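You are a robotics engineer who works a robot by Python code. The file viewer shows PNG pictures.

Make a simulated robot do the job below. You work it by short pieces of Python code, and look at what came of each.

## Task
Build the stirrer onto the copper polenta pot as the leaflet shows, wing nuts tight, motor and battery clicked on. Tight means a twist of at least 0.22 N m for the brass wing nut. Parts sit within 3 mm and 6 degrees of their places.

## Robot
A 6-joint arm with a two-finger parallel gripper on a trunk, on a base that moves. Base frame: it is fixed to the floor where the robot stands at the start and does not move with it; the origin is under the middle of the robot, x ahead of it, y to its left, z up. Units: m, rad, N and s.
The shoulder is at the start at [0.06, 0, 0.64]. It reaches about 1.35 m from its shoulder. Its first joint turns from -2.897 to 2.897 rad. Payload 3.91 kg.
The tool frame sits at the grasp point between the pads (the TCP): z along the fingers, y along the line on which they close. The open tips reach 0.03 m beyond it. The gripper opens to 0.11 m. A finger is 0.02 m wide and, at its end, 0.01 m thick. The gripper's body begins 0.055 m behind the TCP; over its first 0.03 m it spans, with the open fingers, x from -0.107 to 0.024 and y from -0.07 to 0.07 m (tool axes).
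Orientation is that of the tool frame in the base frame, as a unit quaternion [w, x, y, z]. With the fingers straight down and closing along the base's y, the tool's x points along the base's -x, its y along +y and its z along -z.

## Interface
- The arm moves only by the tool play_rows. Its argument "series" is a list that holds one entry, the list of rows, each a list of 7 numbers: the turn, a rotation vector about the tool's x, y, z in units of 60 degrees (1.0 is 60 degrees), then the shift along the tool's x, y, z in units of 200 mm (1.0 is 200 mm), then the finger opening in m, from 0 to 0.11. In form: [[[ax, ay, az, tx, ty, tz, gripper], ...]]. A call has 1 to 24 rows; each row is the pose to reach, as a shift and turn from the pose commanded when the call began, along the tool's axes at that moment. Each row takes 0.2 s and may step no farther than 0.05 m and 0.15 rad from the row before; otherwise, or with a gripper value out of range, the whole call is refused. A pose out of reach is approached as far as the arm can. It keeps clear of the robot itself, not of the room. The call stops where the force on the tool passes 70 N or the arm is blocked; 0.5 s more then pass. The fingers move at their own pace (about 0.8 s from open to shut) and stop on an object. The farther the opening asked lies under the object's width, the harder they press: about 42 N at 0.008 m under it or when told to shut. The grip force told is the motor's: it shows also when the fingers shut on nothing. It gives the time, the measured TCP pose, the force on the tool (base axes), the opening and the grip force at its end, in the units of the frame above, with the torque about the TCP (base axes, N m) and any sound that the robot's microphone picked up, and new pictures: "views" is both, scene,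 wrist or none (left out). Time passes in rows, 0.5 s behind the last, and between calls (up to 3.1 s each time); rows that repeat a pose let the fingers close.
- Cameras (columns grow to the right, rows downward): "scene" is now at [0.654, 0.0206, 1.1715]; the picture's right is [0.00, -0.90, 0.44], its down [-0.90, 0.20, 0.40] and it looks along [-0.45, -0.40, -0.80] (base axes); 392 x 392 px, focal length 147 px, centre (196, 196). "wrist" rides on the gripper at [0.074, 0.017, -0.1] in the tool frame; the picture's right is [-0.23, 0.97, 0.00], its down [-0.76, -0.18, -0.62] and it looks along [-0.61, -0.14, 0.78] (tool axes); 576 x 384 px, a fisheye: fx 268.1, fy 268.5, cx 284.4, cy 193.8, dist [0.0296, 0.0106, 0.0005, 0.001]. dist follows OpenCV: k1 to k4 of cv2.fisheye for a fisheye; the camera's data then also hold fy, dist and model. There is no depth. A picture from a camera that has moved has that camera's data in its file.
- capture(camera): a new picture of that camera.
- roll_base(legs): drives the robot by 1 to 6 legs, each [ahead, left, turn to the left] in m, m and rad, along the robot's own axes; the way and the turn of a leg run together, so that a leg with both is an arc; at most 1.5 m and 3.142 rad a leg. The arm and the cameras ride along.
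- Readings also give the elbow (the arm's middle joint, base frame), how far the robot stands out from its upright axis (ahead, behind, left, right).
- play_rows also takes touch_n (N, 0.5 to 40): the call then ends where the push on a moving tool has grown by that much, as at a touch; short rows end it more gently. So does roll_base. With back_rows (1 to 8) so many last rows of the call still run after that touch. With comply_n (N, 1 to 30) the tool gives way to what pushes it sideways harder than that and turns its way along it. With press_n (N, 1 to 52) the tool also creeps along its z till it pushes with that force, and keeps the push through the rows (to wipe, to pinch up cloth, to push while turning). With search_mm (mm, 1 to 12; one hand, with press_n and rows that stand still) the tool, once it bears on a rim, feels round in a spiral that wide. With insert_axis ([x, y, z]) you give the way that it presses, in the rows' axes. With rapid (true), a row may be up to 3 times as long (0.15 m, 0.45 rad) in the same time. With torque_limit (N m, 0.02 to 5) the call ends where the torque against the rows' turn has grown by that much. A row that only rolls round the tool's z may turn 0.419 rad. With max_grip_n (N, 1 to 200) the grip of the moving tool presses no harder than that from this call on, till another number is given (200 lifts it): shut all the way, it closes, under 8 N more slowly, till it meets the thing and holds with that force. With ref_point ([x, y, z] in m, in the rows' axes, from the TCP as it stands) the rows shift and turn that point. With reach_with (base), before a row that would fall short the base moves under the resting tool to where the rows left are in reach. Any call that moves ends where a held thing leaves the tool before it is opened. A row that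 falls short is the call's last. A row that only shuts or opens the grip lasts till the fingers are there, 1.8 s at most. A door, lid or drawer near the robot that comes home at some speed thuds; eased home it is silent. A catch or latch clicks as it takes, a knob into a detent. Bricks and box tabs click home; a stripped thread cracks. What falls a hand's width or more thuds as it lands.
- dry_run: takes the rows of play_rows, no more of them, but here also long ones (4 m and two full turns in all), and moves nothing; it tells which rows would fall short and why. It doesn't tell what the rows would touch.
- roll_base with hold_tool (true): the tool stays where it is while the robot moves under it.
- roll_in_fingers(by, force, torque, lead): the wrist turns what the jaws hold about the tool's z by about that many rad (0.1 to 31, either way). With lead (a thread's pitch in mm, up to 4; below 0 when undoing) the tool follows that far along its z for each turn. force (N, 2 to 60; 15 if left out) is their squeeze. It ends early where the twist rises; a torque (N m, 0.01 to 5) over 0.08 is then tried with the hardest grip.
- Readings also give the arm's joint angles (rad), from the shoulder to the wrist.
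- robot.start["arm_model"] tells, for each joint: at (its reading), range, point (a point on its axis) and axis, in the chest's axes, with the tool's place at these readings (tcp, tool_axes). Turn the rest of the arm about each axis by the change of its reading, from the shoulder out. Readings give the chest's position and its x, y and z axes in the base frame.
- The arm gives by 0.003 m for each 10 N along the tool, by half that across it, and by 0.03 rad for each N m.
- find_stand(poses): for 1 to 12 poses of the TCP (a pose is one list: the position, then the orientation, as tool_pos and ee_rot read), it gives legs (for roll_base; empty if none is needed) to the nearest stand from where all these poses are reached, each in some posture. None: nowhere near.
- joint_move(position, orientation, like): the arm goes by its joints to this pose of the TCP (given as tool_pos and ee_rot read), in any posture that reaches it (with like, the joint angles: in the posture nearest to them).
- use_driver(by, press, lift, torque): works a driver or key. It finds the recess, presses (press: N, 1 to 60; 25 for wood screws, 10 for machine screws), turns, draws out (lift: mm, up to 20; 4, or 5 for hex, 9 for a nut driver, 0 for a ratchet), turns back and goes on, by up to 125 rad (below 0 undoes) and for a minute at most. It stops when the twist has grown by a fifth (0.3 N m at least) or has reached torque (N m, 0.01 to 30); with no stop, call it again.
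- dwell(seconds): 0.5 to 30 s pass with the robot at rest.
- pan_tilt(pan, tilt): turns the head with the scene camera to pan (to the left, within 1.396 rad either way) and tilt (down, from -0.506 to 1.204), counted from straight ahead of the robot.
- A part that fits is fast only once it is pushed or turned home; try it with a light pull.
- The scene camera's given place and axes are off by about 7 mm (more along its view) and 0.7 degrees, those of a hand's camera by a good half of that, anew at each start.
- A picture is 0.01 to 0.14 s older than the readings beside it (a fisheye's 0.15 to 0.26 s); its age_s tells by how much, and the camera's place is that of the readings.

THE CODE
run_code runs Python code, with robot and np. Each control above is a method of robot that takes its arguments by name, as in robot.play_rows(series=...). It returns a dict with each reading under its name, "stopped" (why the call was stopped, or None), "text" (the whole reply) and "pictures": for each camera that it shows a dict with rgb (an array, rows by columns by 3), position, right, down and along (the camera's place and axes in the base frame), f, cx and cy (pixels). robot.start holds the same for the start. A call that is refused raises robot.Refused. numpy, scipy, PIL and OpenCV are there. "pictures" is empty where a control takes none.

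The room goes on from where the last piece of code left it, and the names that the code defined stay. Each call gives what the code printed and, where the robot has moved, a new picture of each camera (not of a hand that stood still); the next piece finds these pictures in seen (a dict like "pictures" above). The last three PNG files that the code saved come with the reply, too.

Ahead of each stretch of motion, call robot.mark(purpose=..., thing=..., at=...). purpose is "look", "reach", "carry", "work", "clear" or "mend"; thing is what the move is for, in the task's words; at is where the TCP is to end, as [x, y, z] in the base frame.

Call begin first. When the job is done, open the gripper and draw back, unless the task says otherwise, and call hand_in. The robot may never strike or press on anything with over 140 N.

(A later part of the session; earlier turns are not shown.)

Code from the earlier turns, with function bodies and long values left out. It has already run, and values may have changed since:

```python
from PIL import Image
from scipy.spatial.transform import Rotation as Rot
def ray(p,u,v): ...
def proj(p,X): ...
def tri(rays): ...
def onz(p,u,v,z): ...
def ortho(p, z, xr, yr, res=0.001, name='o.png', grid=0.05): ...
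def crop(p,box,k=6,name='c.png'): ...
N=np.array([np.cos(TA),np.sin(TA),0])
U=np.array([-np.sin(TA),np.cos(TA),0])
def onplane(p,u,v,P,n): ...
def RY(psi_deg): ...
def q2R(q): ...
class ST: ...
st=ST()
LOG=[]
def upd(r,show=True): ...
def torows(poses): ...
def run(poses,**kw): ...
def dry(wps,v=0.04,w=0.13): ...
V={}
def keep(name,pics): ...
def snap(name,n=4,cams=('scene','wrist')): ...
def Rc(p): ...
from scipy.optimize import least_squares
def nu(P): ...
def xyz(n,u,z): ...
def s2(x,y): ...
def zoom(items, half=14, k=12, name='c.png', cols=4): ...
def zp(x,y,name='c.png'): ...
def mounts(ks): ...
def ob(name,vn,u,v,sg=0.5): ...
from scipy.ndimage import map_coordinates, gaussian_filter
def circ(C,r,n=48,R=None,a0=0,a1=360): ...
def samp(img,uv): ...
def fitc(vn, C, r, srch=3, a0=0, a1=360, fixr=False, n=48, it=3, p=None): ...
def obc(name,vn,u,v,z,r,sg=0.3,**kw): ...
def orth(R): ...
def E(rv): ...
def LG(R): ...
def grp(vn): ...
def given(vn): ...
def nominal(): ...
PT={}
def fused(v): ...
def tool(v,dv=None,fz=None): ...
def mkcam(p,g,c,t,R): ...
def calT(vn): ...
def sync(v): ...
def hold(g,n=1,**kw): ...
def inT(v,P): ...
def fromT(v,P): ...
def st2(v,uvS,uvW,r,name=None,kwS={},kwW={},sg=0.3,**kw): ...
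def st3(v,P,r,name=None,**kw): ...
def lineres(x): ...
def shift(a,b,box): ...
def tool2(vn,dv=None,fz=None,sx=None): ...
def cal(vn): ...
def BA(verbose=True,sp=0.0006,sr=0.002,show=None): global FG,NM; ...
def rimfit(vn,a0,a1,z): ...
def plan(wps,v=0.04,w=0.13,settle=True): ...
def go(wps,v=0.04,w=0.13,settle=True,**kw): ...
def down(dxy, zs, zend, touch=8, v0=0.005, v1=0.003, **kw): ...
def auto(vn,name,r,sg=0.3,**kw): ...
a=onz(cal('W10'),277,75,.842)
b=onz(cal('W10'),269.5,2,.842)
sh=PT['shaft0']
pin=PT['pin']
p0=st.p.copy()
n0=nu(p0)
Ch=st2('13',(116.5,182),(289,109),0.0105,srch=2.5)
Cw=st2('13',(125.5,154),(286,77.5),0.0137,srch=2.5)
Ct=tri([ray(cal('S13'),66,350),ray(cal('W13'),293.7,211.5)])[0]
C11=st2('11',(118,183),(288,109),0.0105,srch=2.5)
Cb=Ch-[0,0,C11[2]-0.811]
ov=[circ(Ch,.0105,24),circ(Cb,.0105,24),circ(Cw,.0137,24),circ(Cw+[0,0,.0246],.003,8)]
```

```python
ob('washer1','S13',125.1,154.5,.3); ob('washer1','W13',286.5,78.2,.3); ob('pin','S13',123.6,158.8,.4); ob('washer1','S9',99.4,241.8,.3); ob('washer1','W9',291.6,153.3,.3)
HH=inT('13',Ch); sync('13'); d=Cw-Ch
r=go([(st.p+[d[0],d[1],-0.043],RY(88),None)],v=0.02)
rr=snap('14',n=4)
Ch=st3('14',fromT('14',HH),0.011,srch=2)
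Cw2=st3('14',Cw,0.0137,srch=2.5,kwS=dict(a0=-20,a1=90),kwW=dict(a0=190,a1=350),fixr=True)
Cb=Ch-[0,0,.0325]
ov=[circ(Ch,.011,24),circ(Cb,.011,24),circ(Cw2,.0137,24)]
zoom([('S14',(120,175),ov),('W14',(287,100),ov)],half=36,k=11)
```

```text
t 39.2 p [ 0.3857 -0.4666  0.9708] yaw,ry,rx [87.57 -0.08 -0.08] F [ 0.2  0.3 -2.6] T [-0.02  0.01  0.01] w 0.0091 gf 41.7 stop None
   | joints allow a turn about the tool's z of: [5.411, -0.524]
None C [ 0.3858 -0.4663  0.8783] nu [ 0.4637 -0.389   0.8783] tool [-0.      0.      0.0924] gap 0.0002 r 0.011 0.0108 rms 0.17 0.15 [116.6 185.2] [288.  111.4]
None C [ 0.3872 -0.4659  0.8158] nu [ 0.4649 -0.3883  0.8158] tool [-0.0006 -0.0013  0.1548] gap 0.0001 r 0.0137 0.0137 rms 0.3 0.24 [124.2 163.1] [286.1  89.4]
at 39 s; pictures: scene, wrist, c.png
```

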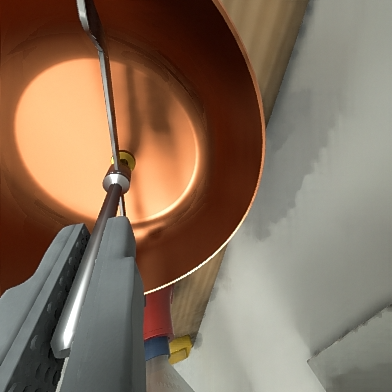

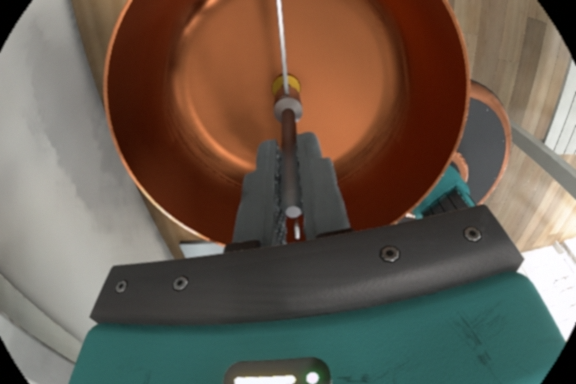

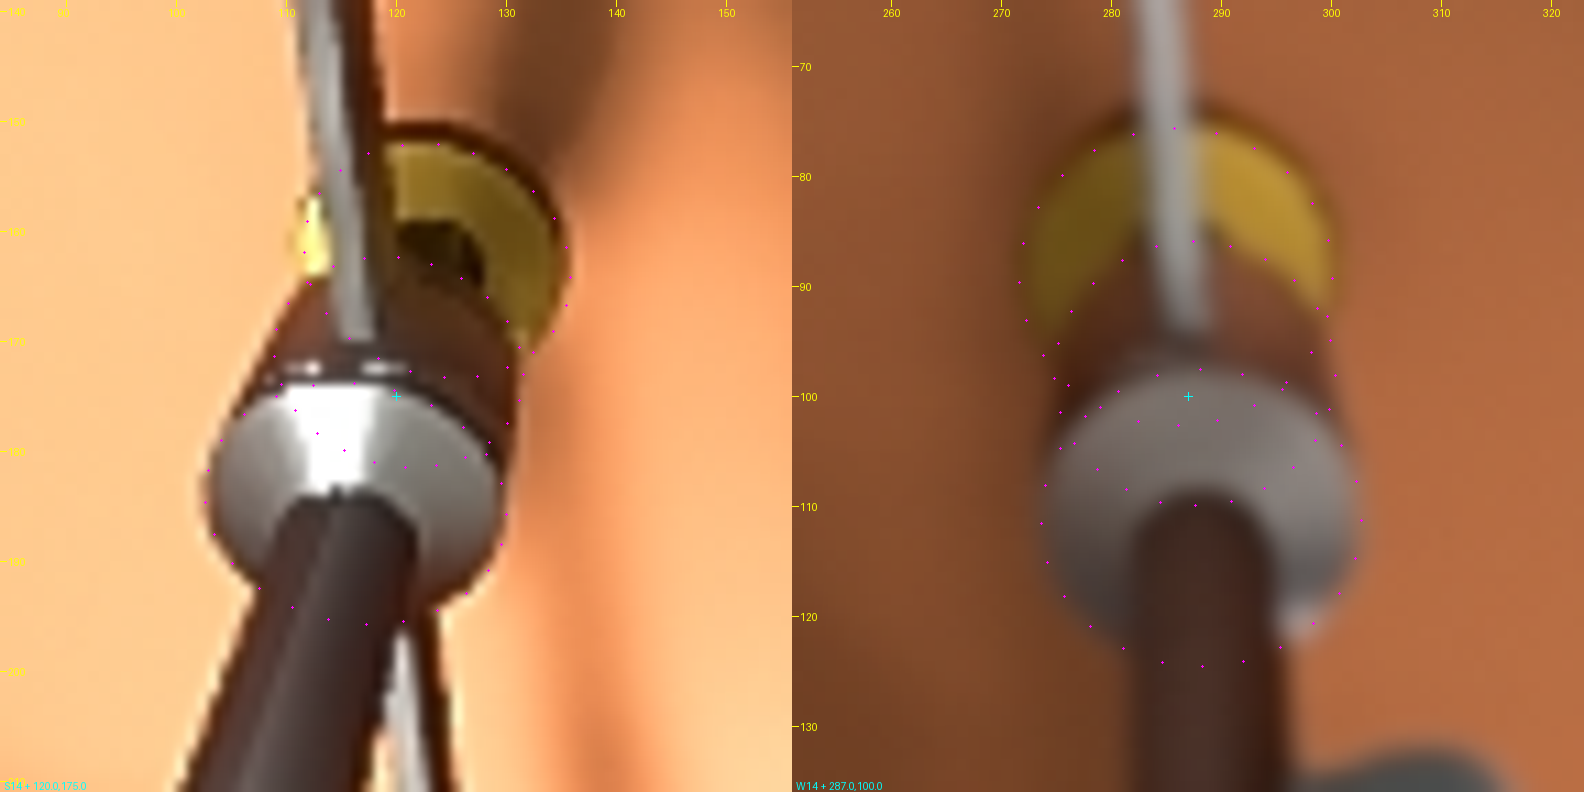

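```python
sync('14'); d=(Cw2-Ch)*0.8
r=down(d,st.p[2]-0.004,st.p[2]-0.035,touch=7,v0=0.002)
```

```text
t 42.7 p [ 0.387  -0.4655  0.9411] yaw,ry,rx [87.57 -0.08 -0.08] F [-0.3 -0.8 -1.1] T [-0.01  0.01  0.03] w 0.0091 gf 41.7 stop stopped in row 14: the force on the tool changed by as much as was asked; the commanded pose now lies on the row's line, as far along as the tool got
   | joints allow a turn about the tool's z of: [5.411, -0.524]
   | stopped in row 14: the force on the tool changed by as much as was asked; the commanded pose now lies on the row's line, as far along as the tool got
at 43 s; pictures: scene, wrist
```

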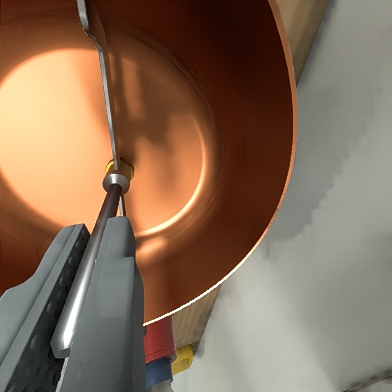

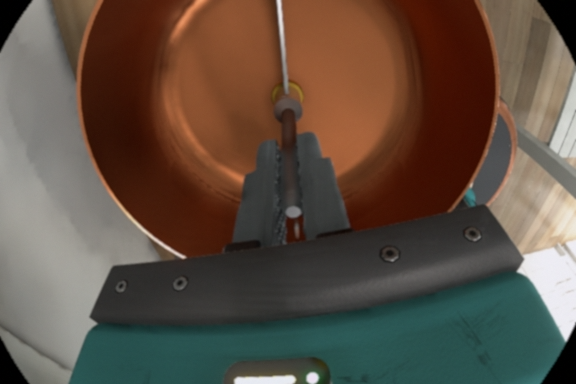

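```python
for uv in [(512,227),(574,217),(512,219),(512,236)]:
    print(uv,[nu(onplane(cal('W0'),*uv,xyz(n,0,0),N)) for n in (.62,.64,.66,.68)])
for uv in [(430,217),(300,240),(180,260),(540,300),(560,330)]:
    print('edge',uv,[nu(onplane(cal('W0'),*uv,xyz(n,0,0),N)) for n in (.685,)])
zoom([('W0',(530,225)),('S10',(220,360)),('W3',(60,300)),('W10',(70,280)),('W4',(60,290)),('W13',(60,290))],half=60,k=4,cols=3)
for l in LOG[-9:]: print(l['tool_pos'],l['stands out'],round(l['stands out'][0]+.0016-l['tool_pos'][0],4),round(l['stands out'][3]-.0049+l['tool_pos'][1],4))
```

```text
(512, 227) [array([0.62  , 0.3329, 1.126 ]), array([0.64  , 0.3593, 1.1092]), array([0.66  , 0.3856, 1.0925]), array([0.68  , 0.412 , 1.0757])]
(574, 217) [array([0.62  , 0.4206, 1.1257]), array([0.64  , 0.4611, 1.1089]), array([0.66  , 0.5015, 1.0921]), array([0.68  , 0.542 , 1.0753])]
(512, 219) [array([0.62  , 0.3392, 1.118 ]), array([0.64  , 0.3665, 1.1   ]), array([0.66  , 0.3939, 1.0819]), array([0.68  , 0.4213, 1.0639])]
(512, 236) [array([0.62  , 0.3265, 1.1344]), array([0.64  , 0.3518, 1.119 ]), array([0.66  , 0.3771, 1.1036]), array([0.68  , 0.4024, 1.0882])]
edge (430, 217) [array([0.685 , 0.3162, 1.0436])]
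edge (300, 240) [array([0.685 , 0.1748, 1.0629])]
edge (180, 260) [array([0.685 , 0.0619, 1.0846])]
edge (540, 300) [array([0.685 , 0.3919, 1.1638])]
edge (560, 330) [array([0.685 , 0.3964, 1.1971])]
[0.3855, -0.4638, 0.9081] [0.453, 0.305, 0.305, 0.565] 0.0691 0.0963
[0.3885, -0.4637, 0.8406] [0.456, 0.305, 0.305, 0.566] 0.0691 0.0974
[0.3874, -0.4654, 0.841] [0.455, 0.305, 0.305, 0.565] 0.0692 0.0947
[0.5897, -0.0794, 0.9994] [0.656, 0.305, 0.305, 0.305] 0.0679 0.2207
[0.597, -0.0811, 0.9366] [0.663, 0.305, 0.305, 0.305] 0.0676 0.219
[0.5975, -0.0812, 0.9364] [0.664, 0.305, 0.305, 0.305] 0.0681 0.2189
[0.386, -0.4676, 1.0121] [0.452, 0.305, 0.305, 0.569] 0.0676 0.0965
[0.3857, -0.4666, 0.9708] [0.452, 0.305, 0.305, 0.566] 0.0679 0.0945
[0.387, -0.4655, 0.9411] [0.453, 0.305, 0.305, 0.565] 0.0676 0.0946
at 43 s; pictures: c.png
```

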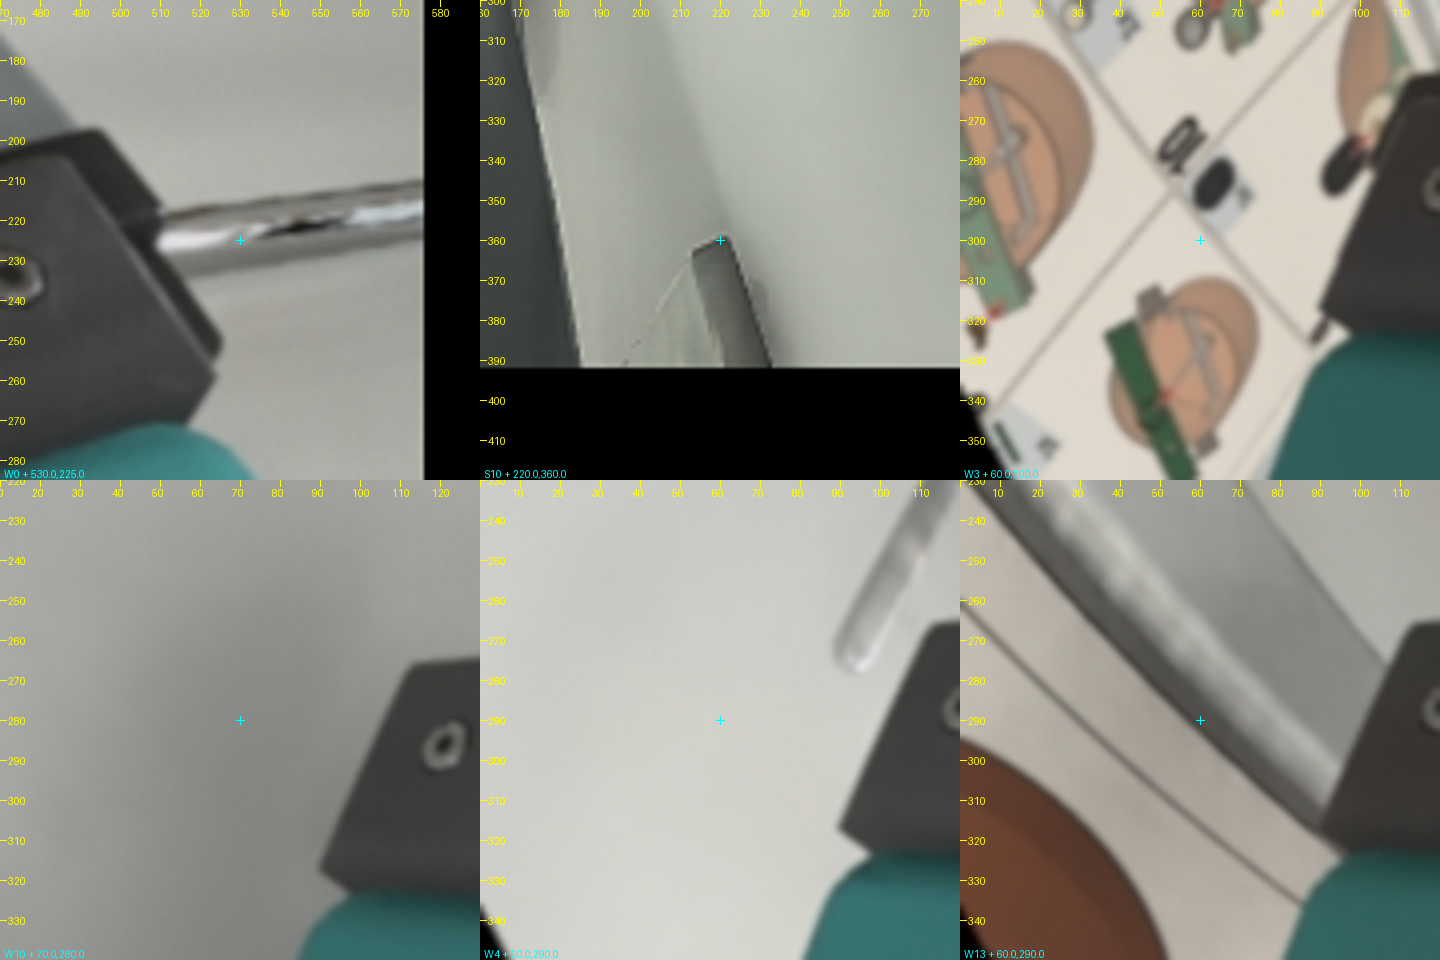

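```python
X,e=tri([ray(cal('S0'),890/3,380/3),ray(cal('W0'),226/3,634/3),ray(cal('S1'),384/3,381/3),ray(cal('S10'),221.5,358.5)]); print(nu(X),e)
rr=snap('15',n=1); sync('15')
robot.mark(purpose="clear",thing="stirrer paddle",at=[float(st.p[0]),float(st.p[1]),1.02])
r=hold(0.03)
p0=st.p.copy()
r=go([(p0+[-0.002,0,0.08],None,0.034)],v=0.03)
rr=snap('16',n=4)
robot.mark(purpose="reach",thing="brown spacer",at=[float(x) for x in PT['sp2'][:2]]+[0.847])
r=go([(xyz(.45,-.3,1.05),None,None),(xyz(.45,-.03,1.09),RY(92),None),(xyz(.47,.15,1.10),RY(98),0.034)],v=0.04)
print(r['stands out'],r['stands out'][0]+0.0016-st.p[0],r['joint angles'])
rr=snap('17',n=4)
im=Image.new('RGB',(392*2+576*2,784)); im.paste(crop(V['S16'],(0,0,392,392),2,None),(0,0)); im.paste(crop(V['W16'],(0,0,576,384),2,None),(784,0)); im.save('a.png')
```

```text
[ 0.686  -0.1279  1.0099] [0.0012, 0.0009, 0.001, 0.0013]
t 43.3 p [ 0.3871 -0.4654  0.9408] yaw,ry,rx [87.57  0.   -0.  ] F [-0.5  0.  -0.4] T [ 0.01  0.01 -0.03] w 0.0303 gf 0.2 stop None
   | mean force: [0.37, -0.32, -0.82]
   | joints allow a turn about the tool's z of: [5.411, -0.524]
t 45.1 p [ 0.3851 -0.4656  1.0205] yaw,ry,rx [87.73  0.   -0.  ] F [-0.1  0.5 -0.9] T [-0.01  0.   -0.02] w 0.0333 gf 0.1 stop None
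   | joints allow a turn about the tool's z of: [5.411, -0.524]
t 49.5 p [0.4875 0.0641 1.0972] yaw,ry,rx [98.19  0.23 -0.26] F [-0.1 -0.3 -0.8] T [ 0.04 -0.01  0.05] w 0.0333 gf 0.0 stop None
   | joints allow a turn about the tool's z of: [4.538, -1.396]
[0.547, 0.305, 0.305, 0.305] 0.0611000000000001 [-0.15, -0.267, 0.0, 1.775, -0.003, 1.637, -1.564]
at 49 s; pictures: scene, wrist, a.png
```

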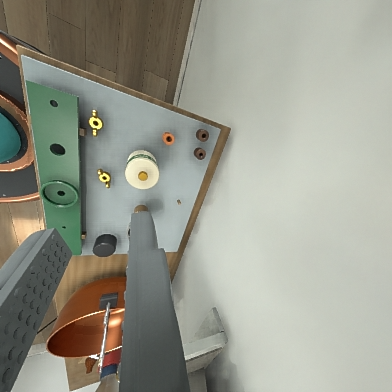

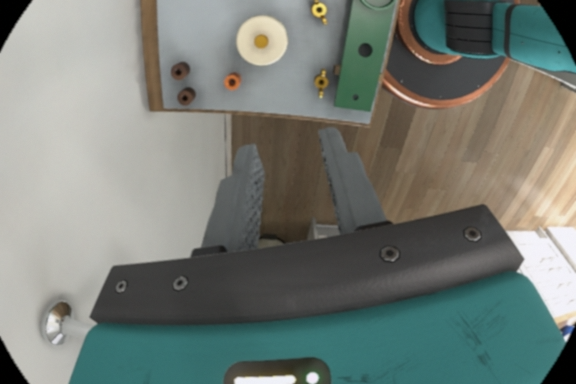

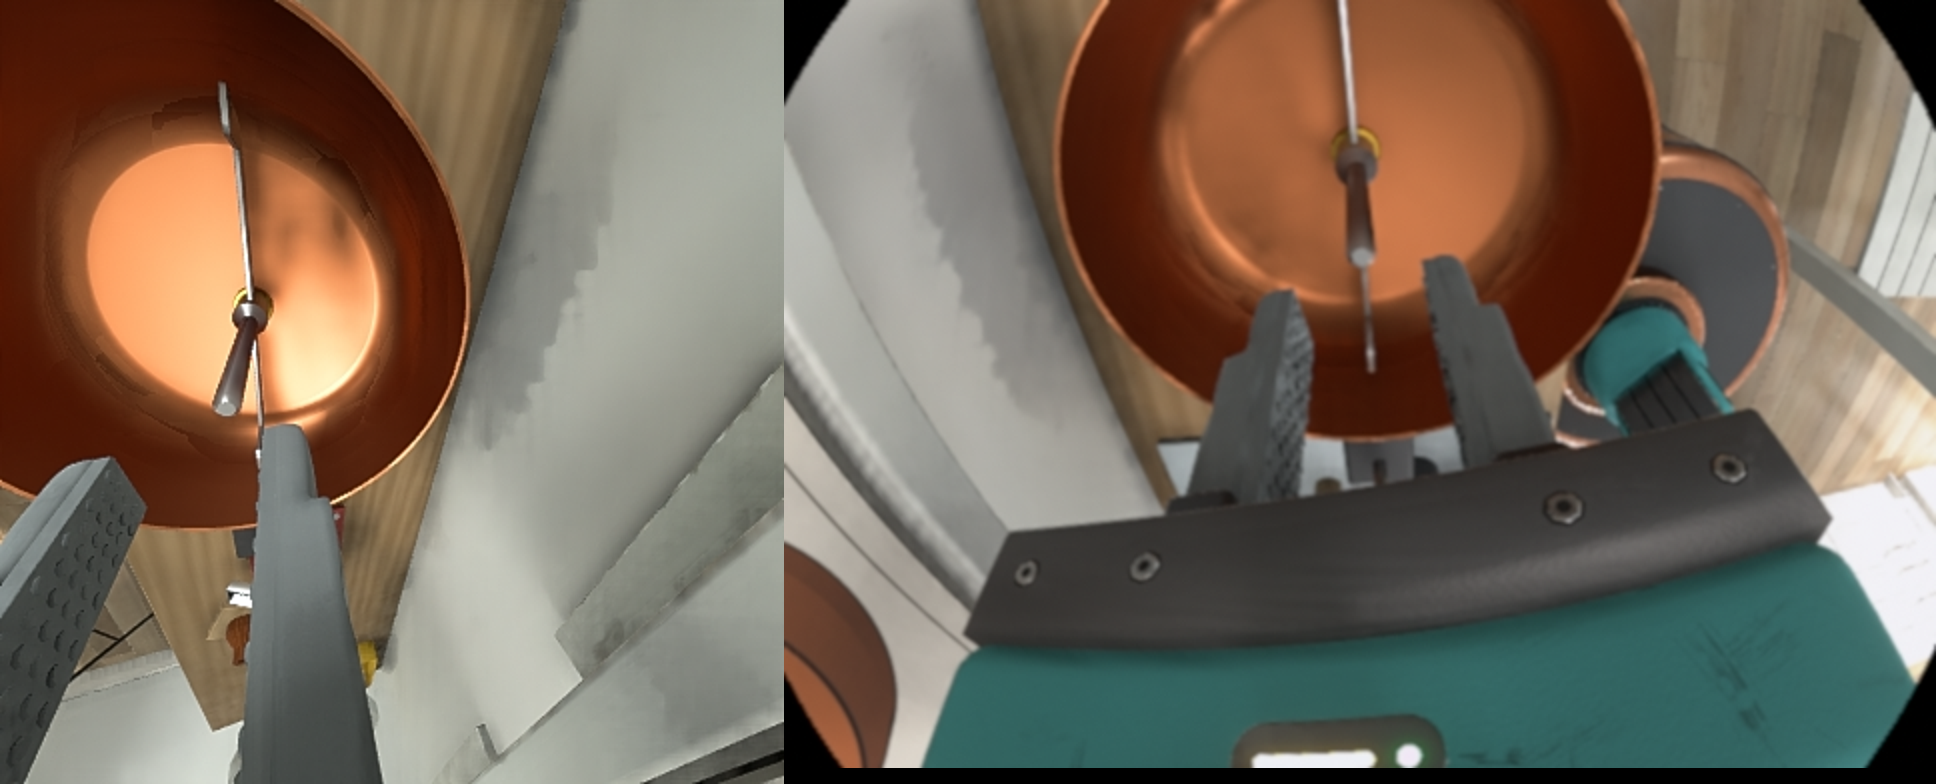

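```python
print([nu(onplane(cal('W17'),*uv,xyz(.686,0,0),N)) for uv in [(55,322),(41,320),(60,297)]])
for nme,r_ in [('knob0',.0072),('bF0',.0095),('wn1',.004),('wn2',.004),('orange0',.005),('sp1',.0042),('sp2',.0042),('bA0',.004)]:
    for c in 'SW': auto(c+'17',nme,r_,sg=0.4,srch=2.5)
auto('S17','bC0',.0057,srch=2.5);auto('S17','bT0',.0027,srch=2)
ob('mat2','S17',177.5,251.5,.8)
st2('16',(113,204),(289.5,128.5),.003,'shaft1',srch=2.5)
BA(False,sp=0.001,sr=0.003,show=['shaft1','pin','washer1','wn1','wn2','bA0','bF0','bC0','bT0','bB0','sp1','sp2','orange0','knob0','studA'])
ov=[circ(PT['sp1'],.011,16),circ(PT['sp2'],.011,16),circ(PT['orange0'],.011,16)]
zoom([('S17',(188,142),ov),('W17',(205,83),ov)],half=40,k=10)
```

```text
[array([0.686 , 0.314 , 1.1278]), array([0.686 , 0.2944, 1.1362]), array([0.686 , 0.304 , 1.1035])]
knob0 S17 d [-1.23 -1.46] r 0.0086 rms 0.18
knob0 W17 d [ 0.65 -0.99] r 0.0079 rms 0.19
bF0 S17 d [-1.76 -0.97] r 0.0099 rms 0.12
bF0 W17 d [ 0.2 -0.5] r 0.0097 rms 0.11
wn1 S17 d [-1.41 -0.33] r 0.0035 rms 0.22
wn1 W17 d [ 0.29 -0.66] r 0.0034 rms 0.14
wn2 S17 d [-1.79 -1.31] r 0.0038 rms 0.11
wn2 W17 d [ 0.6  -0.23] r 0.0035 rms 0.11
orange0 S17 d [-0.37 -0.56] r 0.0053 rms 0.11
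orange0 W17 d [ 0.02 -0.47] r 0.0049 rms 0.21
sp1 S17 d [-0.62 -0.61] r 0.0045 rms 0.11
sp1 W17 d [ 0.39 -0.05] r 0.0036 rms 0.11
sp2 S17 d [-0.71 -0.8 ] r 0.0038 rms 0.17
sp2 W17 d [0.32 0.11] r 0.0038 rms 0.1
bA0 S17 d [-1.51 -1.24] r 0.0045 rms 0.11
bA0 W17 d [ 0.37 -0.4 ] r 0.004 rms 0.1
bC0 S17 d [-1.74 -0.36] r 0.0056 rms 0.12
bT0 S17 d [-1.21 -0.29] r 0.0022 rms 0.09
shaft1 C [ 0.3863 -0.4652  0.9603] nu [ 0.4639 -0.3878  0.9603] tool [ 0.0004 -0.0004  0.0602] gap 0.0006 r 0.0032 0.0034 rms 0.16 0.19 [113.1 204.7] [289.2 128.7]
  res shaft1 S16 [-0.92 -0.05]
  res shaft1 W16 [-0.98 -0.06]
cost 75.3 n 411 202 S [ 0.0029 -0.0022 -0.0067 -0.0074 -0.0031  0.0112  0.0004] W [-0.0028  0.0005  0.0027 -0.0011 -0.0013  0.0089 -0.0043] FG [0.0098 0.001  0.0293]
pin [ 0.3858 -0.4656  0.8403] [ 0.4635 -0.3883  0.8403] [0.0006 0.0006 0.0011]
studA [ 0.4126 -0.3155  0.9483] [ 0.4627 -0.2358  0.9483] [0.001  0.001  0.0016]
bC0 [ 0.3629 -0.0358  0.8324] [0.3634 0.0303 0.8324] [0.0007 0.0006 0.0011]
bT0 [ 0.3469 -0.1184  0.8327] [ 0.3626 -0.0538  0.8327] [0.0006 0.0006 0.001 ]
bB0 [ 0.3339 -0.1853  0.8332] [ 0.3618 -0.122   0.8332] [0.0007 0.0008 0.001 ]
orange0 [0.5635 0.0775 0.8324] [0.5403 0.1779 0.8324] [0.0007 0.0007 0.0019]
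sp1 [0.6378 0.0893 0.8302] [0.6112 0.203  0.8302] [0.0008 0.0008 0.0015]
sp2 [0.6373 0.0495 0.831 ] [0.6179 0.1638 0.831 ] [0.0007 0.0007 0.0015]
knob0 [0.5116 0.0214 0.89  ] [0.4994 0.1134 0.89  ] [0.0006 0.0007 0.0012]
wn1 [ 0.4374 -0.0088  0.8237] [0.4318 0.0703 0.8237] [0.0006 0.0006 0.0011]
wn2 [0.4395 0.0924 0.8231] [0.4156 0.1702 0.8231] [0.0008 0.0008 0.0016]
bA0 [0.3919 0.1147 0.8319] [0.3647 0.1836 0.8319] [0.0009 0.0008 0.0016]
bF0 [0.3789 0.0465 0.8324] [0.3642 0.1141 0.8324] [0.0008 0.0007 0.0012]
washer1 [ 0.3862 -0.4663  0.8156] [ 0.464  -0.3889  0.8156] [0.0006 0.0006 0.0011]
shaft1 [ 0.3862 -0.4653  0.9604] [ 0.4639 -0.3879  0.9604] [0.0011 0.001  0.0013]
at 49 s; pictures: c.png
```

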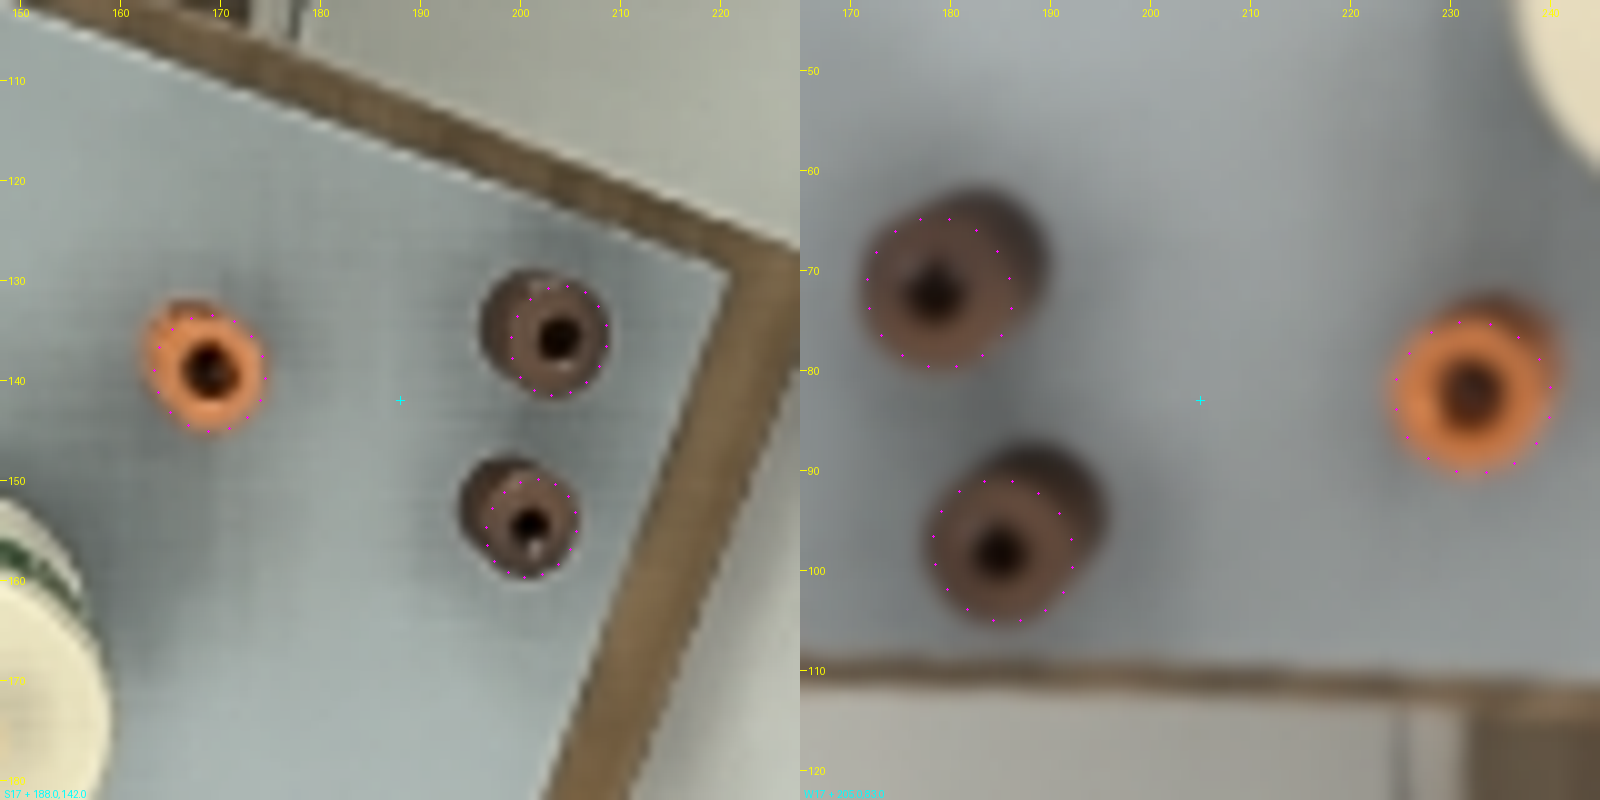

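```python
def RX(d): return Rot.from_euler('x',d,degrees=True).as_matrix()
def RYt(d): return Rot.from_euler('y',d,degrees=True).as_matrix()
sync('17'); Rs=RY(88)@RX(3); sp=PT['sp2']
tg=np.array([sp[0],sp[1],0.8235])-Rs@[0,0,0.021]
r=go([(xyz(.56,.16,.96),Rs,None),(tg+[-0.002,0,0.035],Rs,0.036)],v=0.035)
rr=snap('18',n=4)
C=st3('18',sp,0.0115,'sp2',srch=3)
zoom([('S18',C,[circ(C,.0115,24)]),('W18',C,[circ(C,.0115,24)])],half=36,k=10)
```

```text
t 52.0 p [0.6341 0.0488 0.8808] yaw,ry,rx [87.82 -3.33  0.18] F [-0.2  0.4  0.1] T [ 0.02  0.   -0.01] w 0.036 gf 0.0 stop None
   | joints allow a turn about the tool's z of: [4.363, -1.571]
sp2 C [0.6373 0.0504 0.8306] nu [0.6177 0.1646 0.8306] tool [-0.0015 -0.0002  0.0488] gap 0.0002 r 0.012 0.012 rms 0.15 0.36 [107.8 211.6] [289.4 138.6]
at 52 s; pictures: scene, wrist, c.png
```

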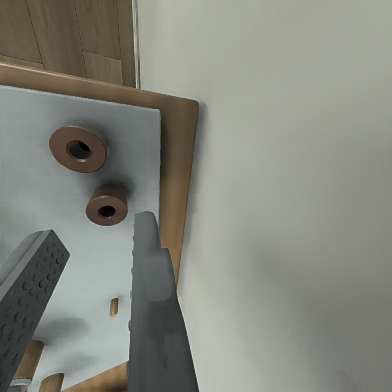

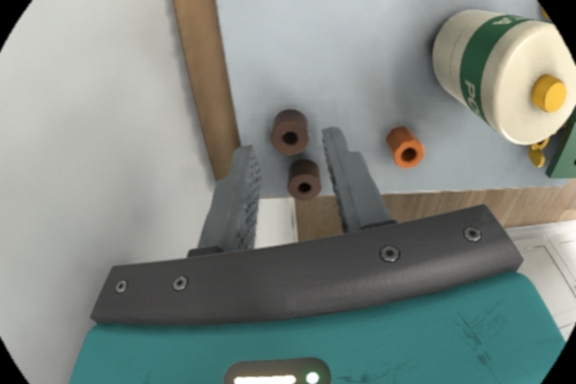

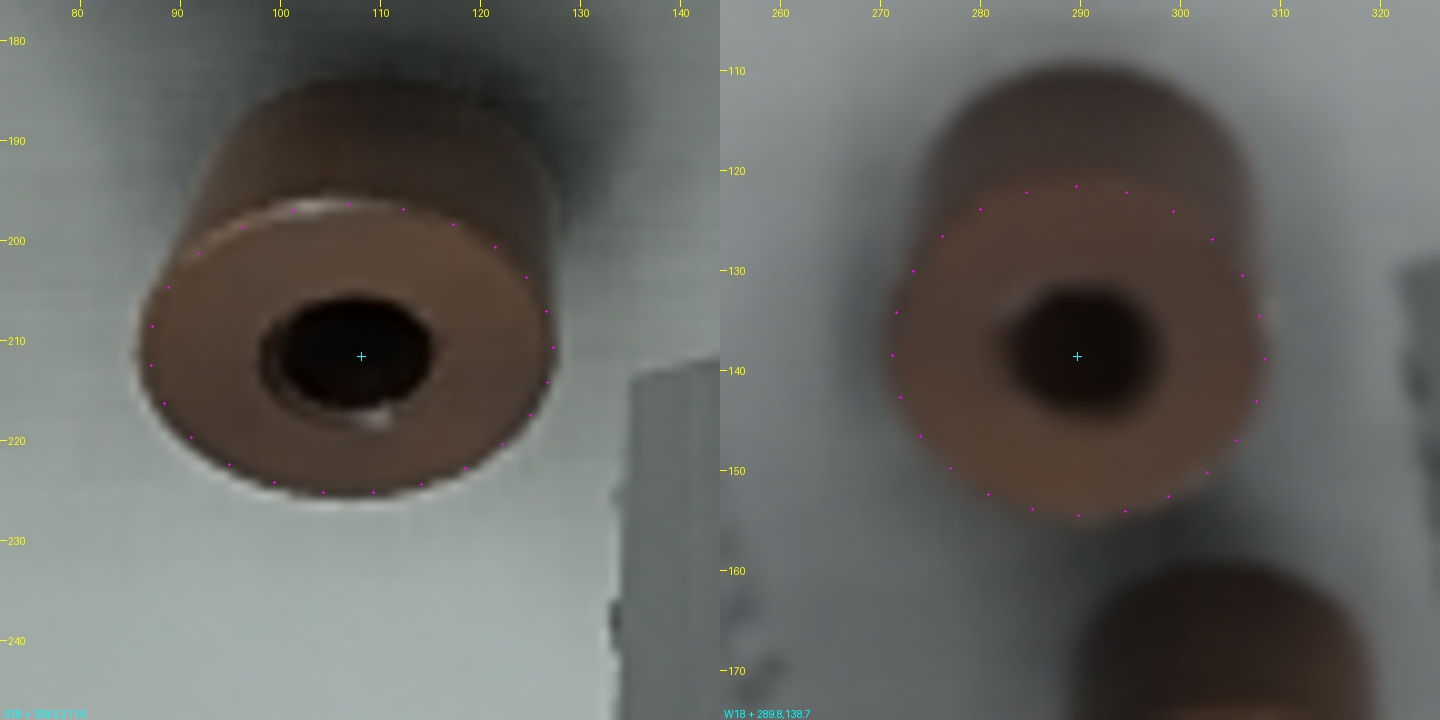

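```python
st3('18',PT['sp1'],0.012,'sp1',srch=3); auto('W18','orange0',.005,srch=2.5); auto('W18','knob0',.0075,srch=3)
sync('18'); tg=np.array([C[0],C[1],0.8235])-Rs@[0,0,0.021]
r=go([(tg,Rs,0.036)],v=0.02,settle=False)
r=hold(0.015)
assert 0.021<st.w<0.026
SB=xyz(.4635,-.541,.948)
robot.mark(purpose="carry",thing="brown spacer",at=[float(SB[0]),float(SB[1]),0.93])
p0=st.p.copy()
r=go([(p0+[-0.004,0,0.045],None,None),(xyz(.57,.14,.97),RY(88),None),(xyz(.455,-.01,1.01),None,None),(xyz(.435,-.24,1.03),None,None),(xyz(.44,-.45,1.035),None,None),(xyz(.4635,-.541,1.018),RY(88),None)],v=0.042)
rr=snap('19',n=4); print(r['stands out'],r['stands out'][0]+0.0016-st.p[0],r['joint angles'])
Cs=st3('19',fromT('19',[0,0,.014]),0.005,srch=5)
P=st3('19',SB,0.003,srch=3)
zoom([('S19',(105,230),[circ(Cs,.012,24),circ(Cs,.005,12),circ(P,.003,12)]),('W19',(290,145),[circ(Cs,.012,24),circ(Cs,.005,12),circ(P,.003,12)])],half=50,k=8)
```

```text
sp1 C [0.6373 0.0901 0.8306] nu [0.6105 0.2037 0.8306] tool [-0.0412  0.0014  0.0489] gap 0.0003 r 0.0116 0.0118 rms 0.19 0.37 [ 79.3 151.2] [304.3 187.8]
orange0 W18 d [-0.23  0.44] r 0.0052 rms 0.14
knob0 W18 d [1.63 0.82] r 0.0068 rms 0.16
t 53.0 p [0.6358 0.0503 0.8437] yaw,ry,rx [88.21 -2.59 -0.36] F [0.  0.  0.1] T [-0.03 -0.03  0.  ] w 0.036 gf 0.1 stop None
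   | joints allow a turn about the tool's z of: [4.363, -1.571]
t 53.5 p [0.6357 0.0505 0.8435] yaw,ry,rx [88.21 -2.59 -0.36] F [0.3 0.2 0.5] T [0.02 0.01 0.02] w 0.0226 gf 30.5 stop None
   | mean force: [-0.02, 0.12, 0.26]
   | joints allow a turn about the tool's z of: [4.363, -1.571]
t 59.4 p [ 0.3588 -0.6161  1.0148] yaw,ry,rx [88.06 -0.25  0.24] F [0.1 0.6 0.7] T [-0.01  0.01  0.  ] w 0.0222 gf 41.3 stop None
   | joints allow a turn about the tool's z of: [5.585, -0.349]
t 60.2 p [ 0.3571 -0.6147  1.0197] yaw,ry,rx [88.22  0.33 -0.16] F [-1.2  1.   0.8] T [ 0.   -0.01  0.  ] w 0.0222 gf 41.2 stop None
   | joints allow a turn about the tool's z of: [5.585, -0.349]
[0.423, 0.305, 0.305, 0.715] 0.0675 [1.121, 0.143, 0.0, 1.499, -0.005, 1.496, -2.66]
None C [ 0.3567 -0.6141  1.0061] nu [ 0.4617 -0.5396  1.0061] tool [-0.0009  0.0002  0.0132] gap 0.0002 r 0.0044 0.005 rms 0.14 0.13 [ 95.3 256.8] [292.  169.4]
None C [ 0.3577 -0.6167  0.9479] nu [ 0.4631 -0.542   0.9479] tool [ 0.0015 -0.0012  0.0714] gap 0.0 r 0.004 0.0046 rms 0.13 0.21 [115.5 198. ] [286.7 120.4]
at 60 s; pictures: scene, wrist, c.png
```

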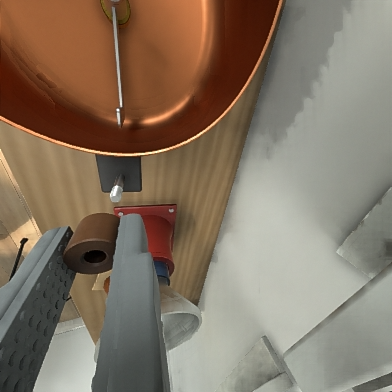

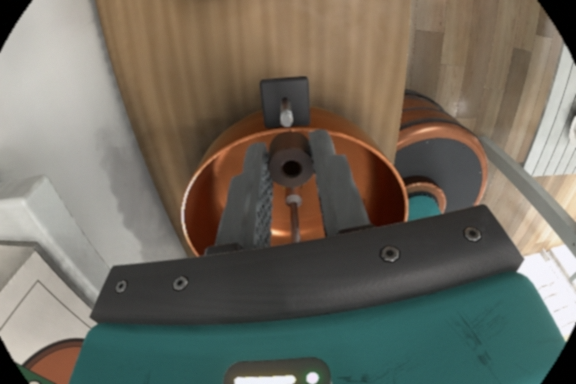

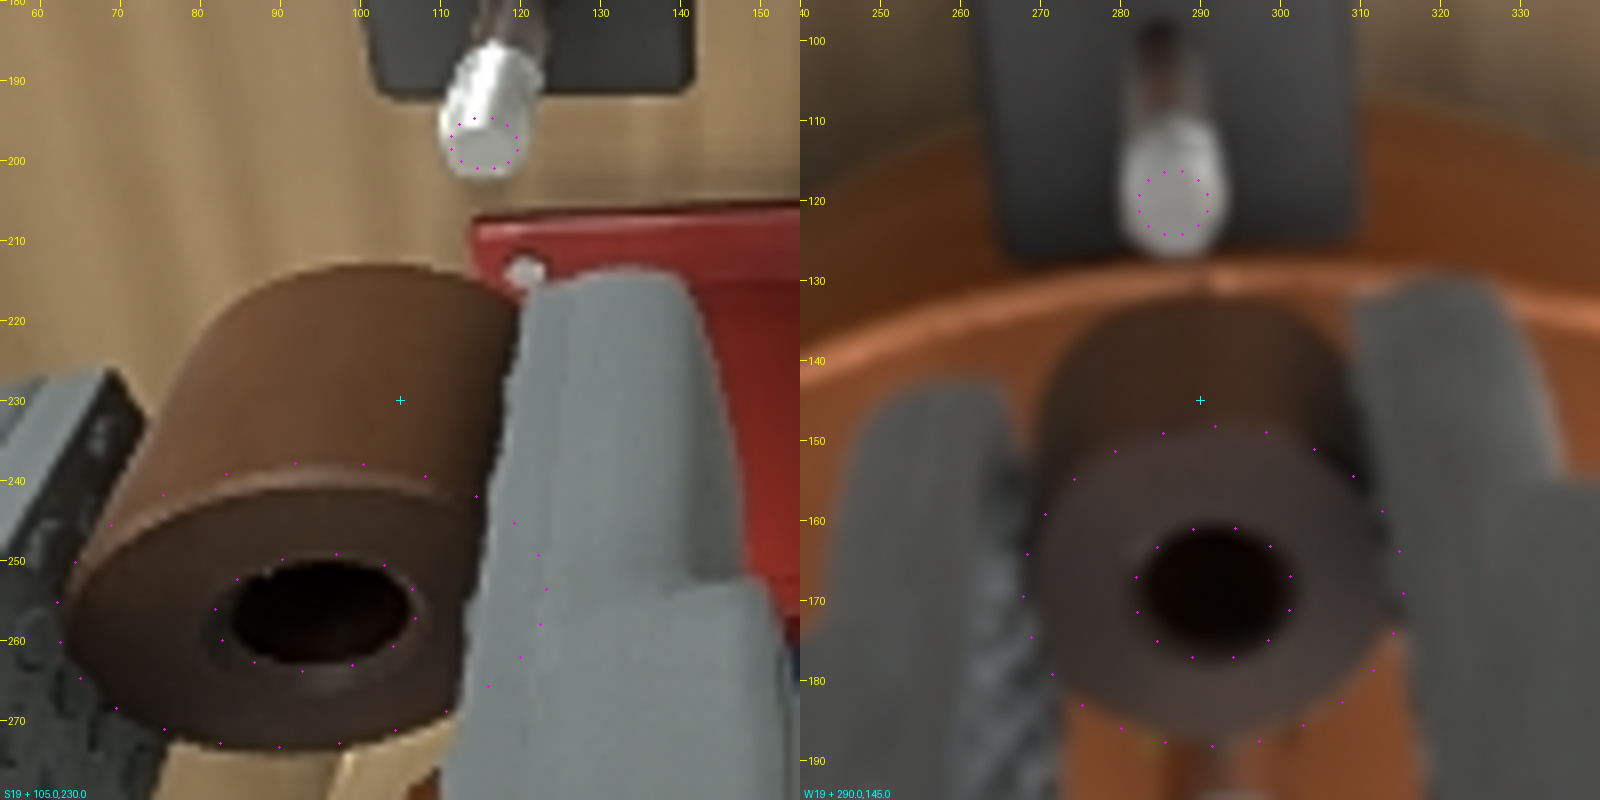

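```python
def run(poses,**kw):
    while poses:
        part,poses=poses[:24],poses[24:]
        r=robot.play_rows(series=[torows(part)],**kw); st.g=float(part[-1][2]); upd(r)
        if r['stopped']: break
        if poses: st.p,st.R=np.array(part[-1][0]),part[-1][1]
    return r
def go(wps,v=0.04,w=0.13,settle=True,**kw):
    ps=plan(wps,v,w,settle)
    while 24<len(ps)<30 and v<0.048: v+=0.001; w=min(w+0.003,0.145); ps=plan(wps,v,w,settle)
    return run(ps,**kw)
def track(v0,v1,patches,vmax={'S':206,'W':125},res=0.0004,save=None):
    # patches: (cam,P,hn,hu) level patches; returns the apparent 3D shift of the scene from view v0 to v1
    A=[];b=[];tiles=[]
    for c,P,hn,hu in patches:
        gn,gu=np.meshgrid(np.arange(-hn,hn,res),np.arange(-hu,hu,res)); G=np.array(P)+gn[...,None]*N+gu[...,None]*U
        p0,p1=cal(c+v0),cal(c+v1); uv0=proj(p0,G); I0=samp(gaussian_filter(p0['rgb'].astype(float),(.7,.7,0)),uv0); im1=gaussian_filter(p1['rgb'].astype(float),(.7,.7,0))
        uv1=proj(p1,G); m=(uv0[...,1]<vmax[c])&(uv1[...,1]<vmax[c]-3)&(uv0.min(-1)>1)&(uv1.min(-1)>3)
        a=I0[m]; a=(a-a.mean(0))/a.std()
        def f(x):
            q=samp(im1,proj(p1,G[m]+x[0]*N+x[1]*U)); return ((q-q.mean(0))/q.std()-a).ravel()
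        best=min(((np.abs(f([x,y])).mean(),x,y) for x in np.arange(-.003,.0031,.001) for y in np.arange(-.003,.0031,.001)))
        o=least_squares(lambda x:f(x*1e-3),np.array(best[1:])*1e3+1e-2,loss='soft_l1',f_scale=0.1,diff_step=None); dx=o.x*1e-3
        Q=np.array(P)+dx[0]*N+dx[1]*U; d=Q-p1['position']; d/=np.linalg.norm(d); M=np.eye(3)-np.outer(d,d); A.append(M); b.append(M@(Q-P))
        print('  track',c,'dn,du',dx,'err',np.abs(o.fun).mean().round(3),'frac',m.mean().round(2))
        tiles.append(np.concatenate([I0*m[...,None],samp(im1,proj(p1,G+(Q-P)))*m[...,None]],1))
    A.append(np.array([[0,0,0.1]])); b.append([0]); x=np.linalg.lstsq(np.vstack(A),np.concatenate(b),rcond=None)[0]
    if save:
        h=max(t.shape[0] for t in tiles); im=Image.fromarray(np.concatenate([np.pad(t,((0,h-t.shape[0]),(0,4),(0,0))) for t in tiles],1).astype(np.uint8)); im.resize((im.width*2,im.height*2)).save(save)
    print('shift',x,'nu',nu(x)); return x
ob('studB','S19',115.5,198,.3); ob('studB','W19',286.7,120.6,.4)
HS=inT('19',Cs); PB=P.copy()
lc=[tri([ray(cal('S19'),*a),ray(cal('W19'),*b)]) for a,b in [((102,192.7),(308.5,76.5)),((142,191.7),(260,79.5))]]; print([(nu(x),e) for x,e in lc])
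ZL=np.mean([x[2] for x,e in lc])
sync('19'); R=RY(88); tg=PB+[0,0,0.004+0.0195]-R@HS
r=go([(tg,R,None)],v=0.018)
rr=snap('20',n=4)
sh_=track('19','20',[('S',xyz(.463,-.546,ZL),.028,.016),('W',xyz(.463,-.556,ZL),.028,.016)],save='a.png')
Cs=fromT('20',HS); print(Cs,PB+sh_-Cs)
ov=[circ(Cs,.0117,24),circ(Cs-[0,0,.0195],.0117,24),np.array([PB+sh_-[0,0,z] for z in np.arange(0,.051,.01)])]
zoom([('S20',(105,220),ov),('W20',(290,135),ov)],half=56,k=7)
```

```text
[(array([ 0.443 , -0.5607,  0.9034]), [0.0002, 0.0002]), (array([ 0.4825, -0.5615,  0.9023]), [0.0002, 0.0002])]
t 61.4 p [ 0.3566 -0.6171  0.9859] yaw,ry,rx [87.57 -0.08 -0.08] F [ 0.3  0.4 -0.7] T [-0.01  0.    0.03] w 0.0222 gf 41.8 stop None
   | joints allow a turn about the tool's z of: [5.585, -0.349]
  track S dn,du [-0.0004 -0.    ] err 0.145 frac 0.79
  track W dn,du [-0.0005 -0.0002] err 0.101 frac 1.0
shift [-0.0005 -0.     -0.0002] nu [-0.0005 -0.0001 -0.0002]
[ 0.3572 -0.6162  0.9723] [-0.     -0.0005 -0.0246]
at 61 s; pictures: scene, wrist, a.png, c.png
```

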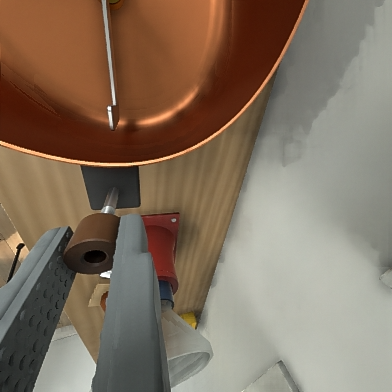

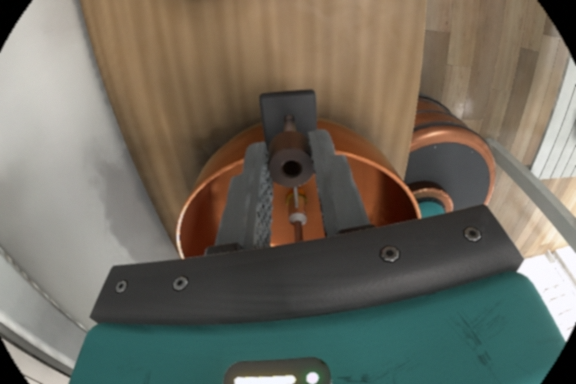

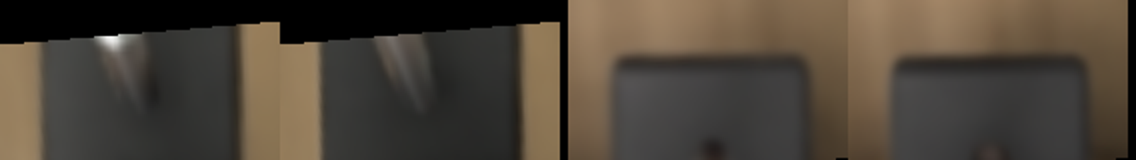

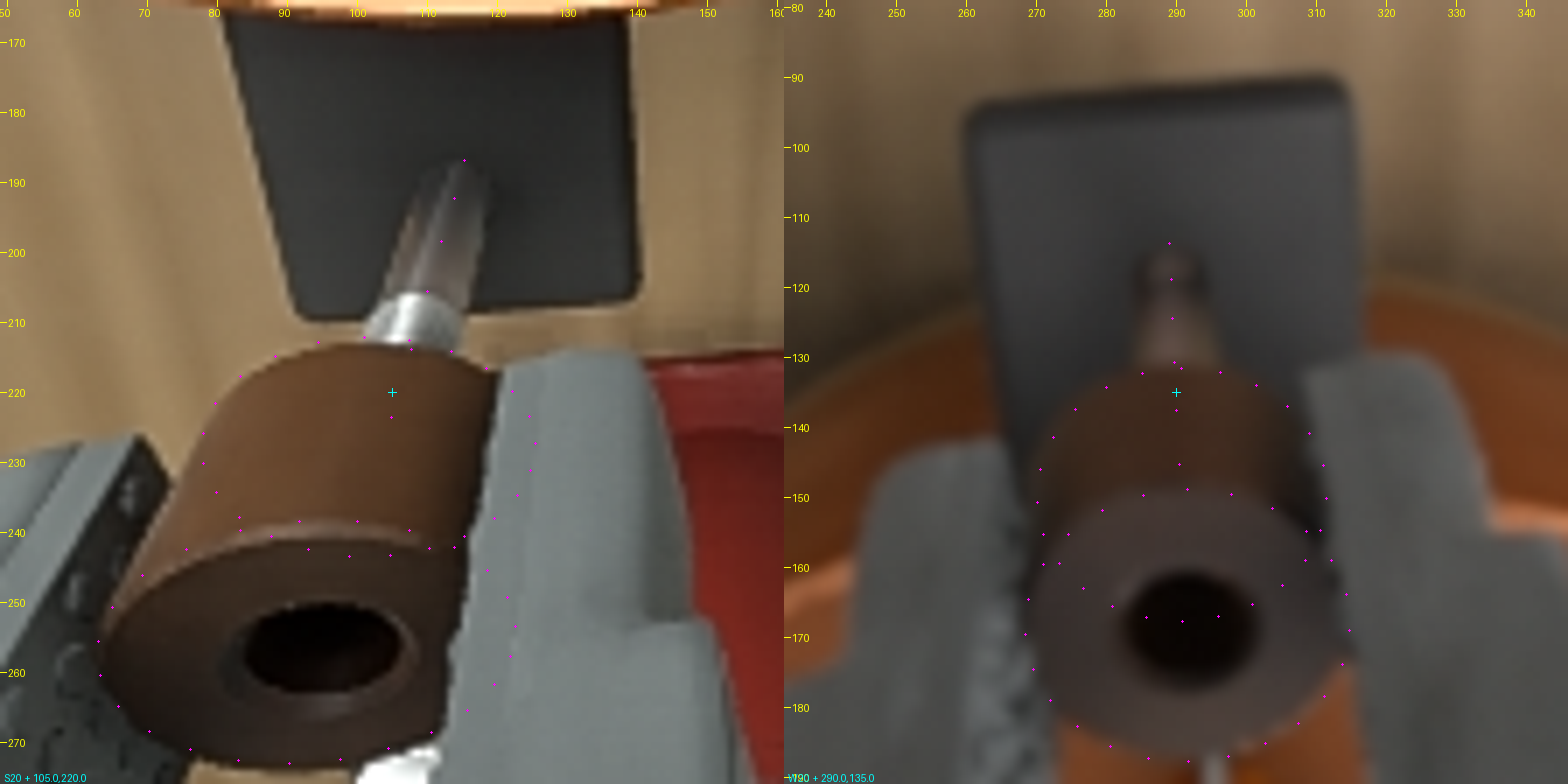

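```python
sync('20'); d=(PB+sh_-Cs); z0=st.p[2]
r=down(d,z0-0.009,z0-0.055,touch=8,v0=0.002,v1=0.004); print(z0-st.p[2])
```

```text
t 65.3 p [ 0.3584 -0.619   0.939 ] yaw,ry,rx [87.73  0.   -0.  ] F [-0.8 -0.3  1.9] T [-0.02  0.02  0.03] w 0.0224 gf 40.0 stop stopped in row 17: the force on the tool changed by as much as was asked; the commanded pose now lies on the row's line, as far along as the tool got
   | joints allow a turn about the tool's z of: [5.585, -0.349]
   | stopped in row 17: the force on the tool changed by as much as was asked; the commanded pose now lies on the row's line, as far along as the tool got
0.04654161008797297
at 65 s; pictures: scene, wrist
```

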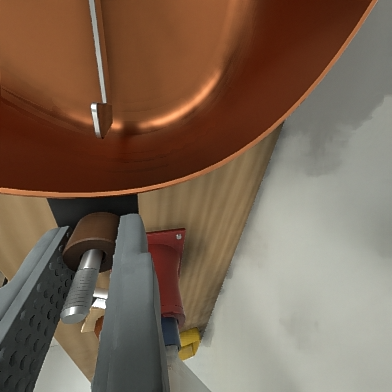

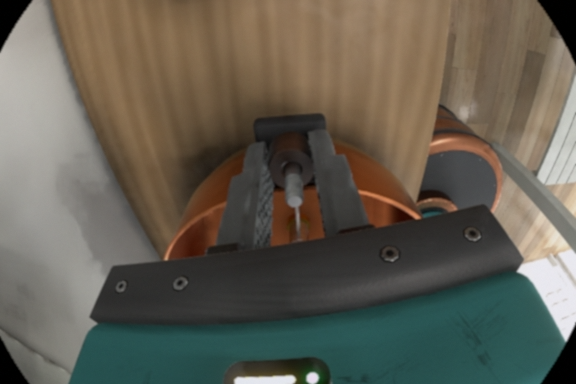

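```python
robot.mark(purpose="clear",thing="brown spacer",at=[float(st.p[0]),float(st.p[1]),1.0])
r=hold(0.034)
rr=snap('21',n=3)
print('stud',nu(tri([ray(cal('S21'),71.5,318),ray(cal('W21'),294.5,199)])[0]))
Cq=st3('21',fromT('21',HS),0.0117,srch=3)
crop(V['S21'],(40,190,150,340),6,'a.png')
sync('21'); sp=PT['sp1']; p0=st.p.copy()
robot.mark(purpose="reach",thing="second brown spacer",at=[float(sp[0]),float(sp[1]),0.844])
Rs=RY(88)@RX(2); tg=np.array([sp[0],sp[1],0.8235])-Rs@[0,0,0.021]
r=go([(p0+[-0.001,0,0.05],None,None),(xyz(.44,-.47,1.02),None,None),(xyz(.435,-.24,1.015),None,None),(xyz(.455,-.02,.985),None,None),(xyz(.55,.15,.945),Rs,None),(tg+[-0.001,0,0.035],Rs,0.036)],v=0.044)
rr=snap('22',n=4)
C=st3('22',sp,0.0118,'sp1',srch=3)
```

```text
t 65.9 p [ 0.3603 -0.6176  0.9383] yaw,ry,rx [87.73 -0.08  0.08] F [-0.2  0.3  0.6] T [0.02 0.   0.02] w 0.0341 gf 0.2 stop None
   | mean force: [-0.39, 0.09, 0.58]
   | joints allow a turn about the tool's z of: [5.585, -0.349]
stud [ 0.4638 -0.5419  0.9488]
None C [ 0.3585 -0.6168  0.9262] nu [ 0.4639 -0.542   0.9262] tool [-0.0008  0.0012  0.0119] gap 0.0 r 0.0116 0.012 rms 0.36 0.43 [ 91.8 260. ] [293.8 170.2]
t 71.8 p [0.6337 0.0877 0.8807] yaw,ry,rx [88.05 -2.35 -0.12] F [ 0.1  1.  -0.1] T [0.02 0.03 0.01] w 0.0341 gf 0.0 stop None
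   | joints allow a turn about the tool's z of: [4.363, -1.571]
sp1 C [0.6361 0.0899 0.8288] nu [0.6094 0.2033 0.8288] tool [-0.0013 -0.0003  0.0526] gap 0.0002 r 0.0121 0.012 rms 0.22 0.19 [109.  208.5] [289.1 135.8]
at 72 s; pictures: scene, wrist, a.png
```

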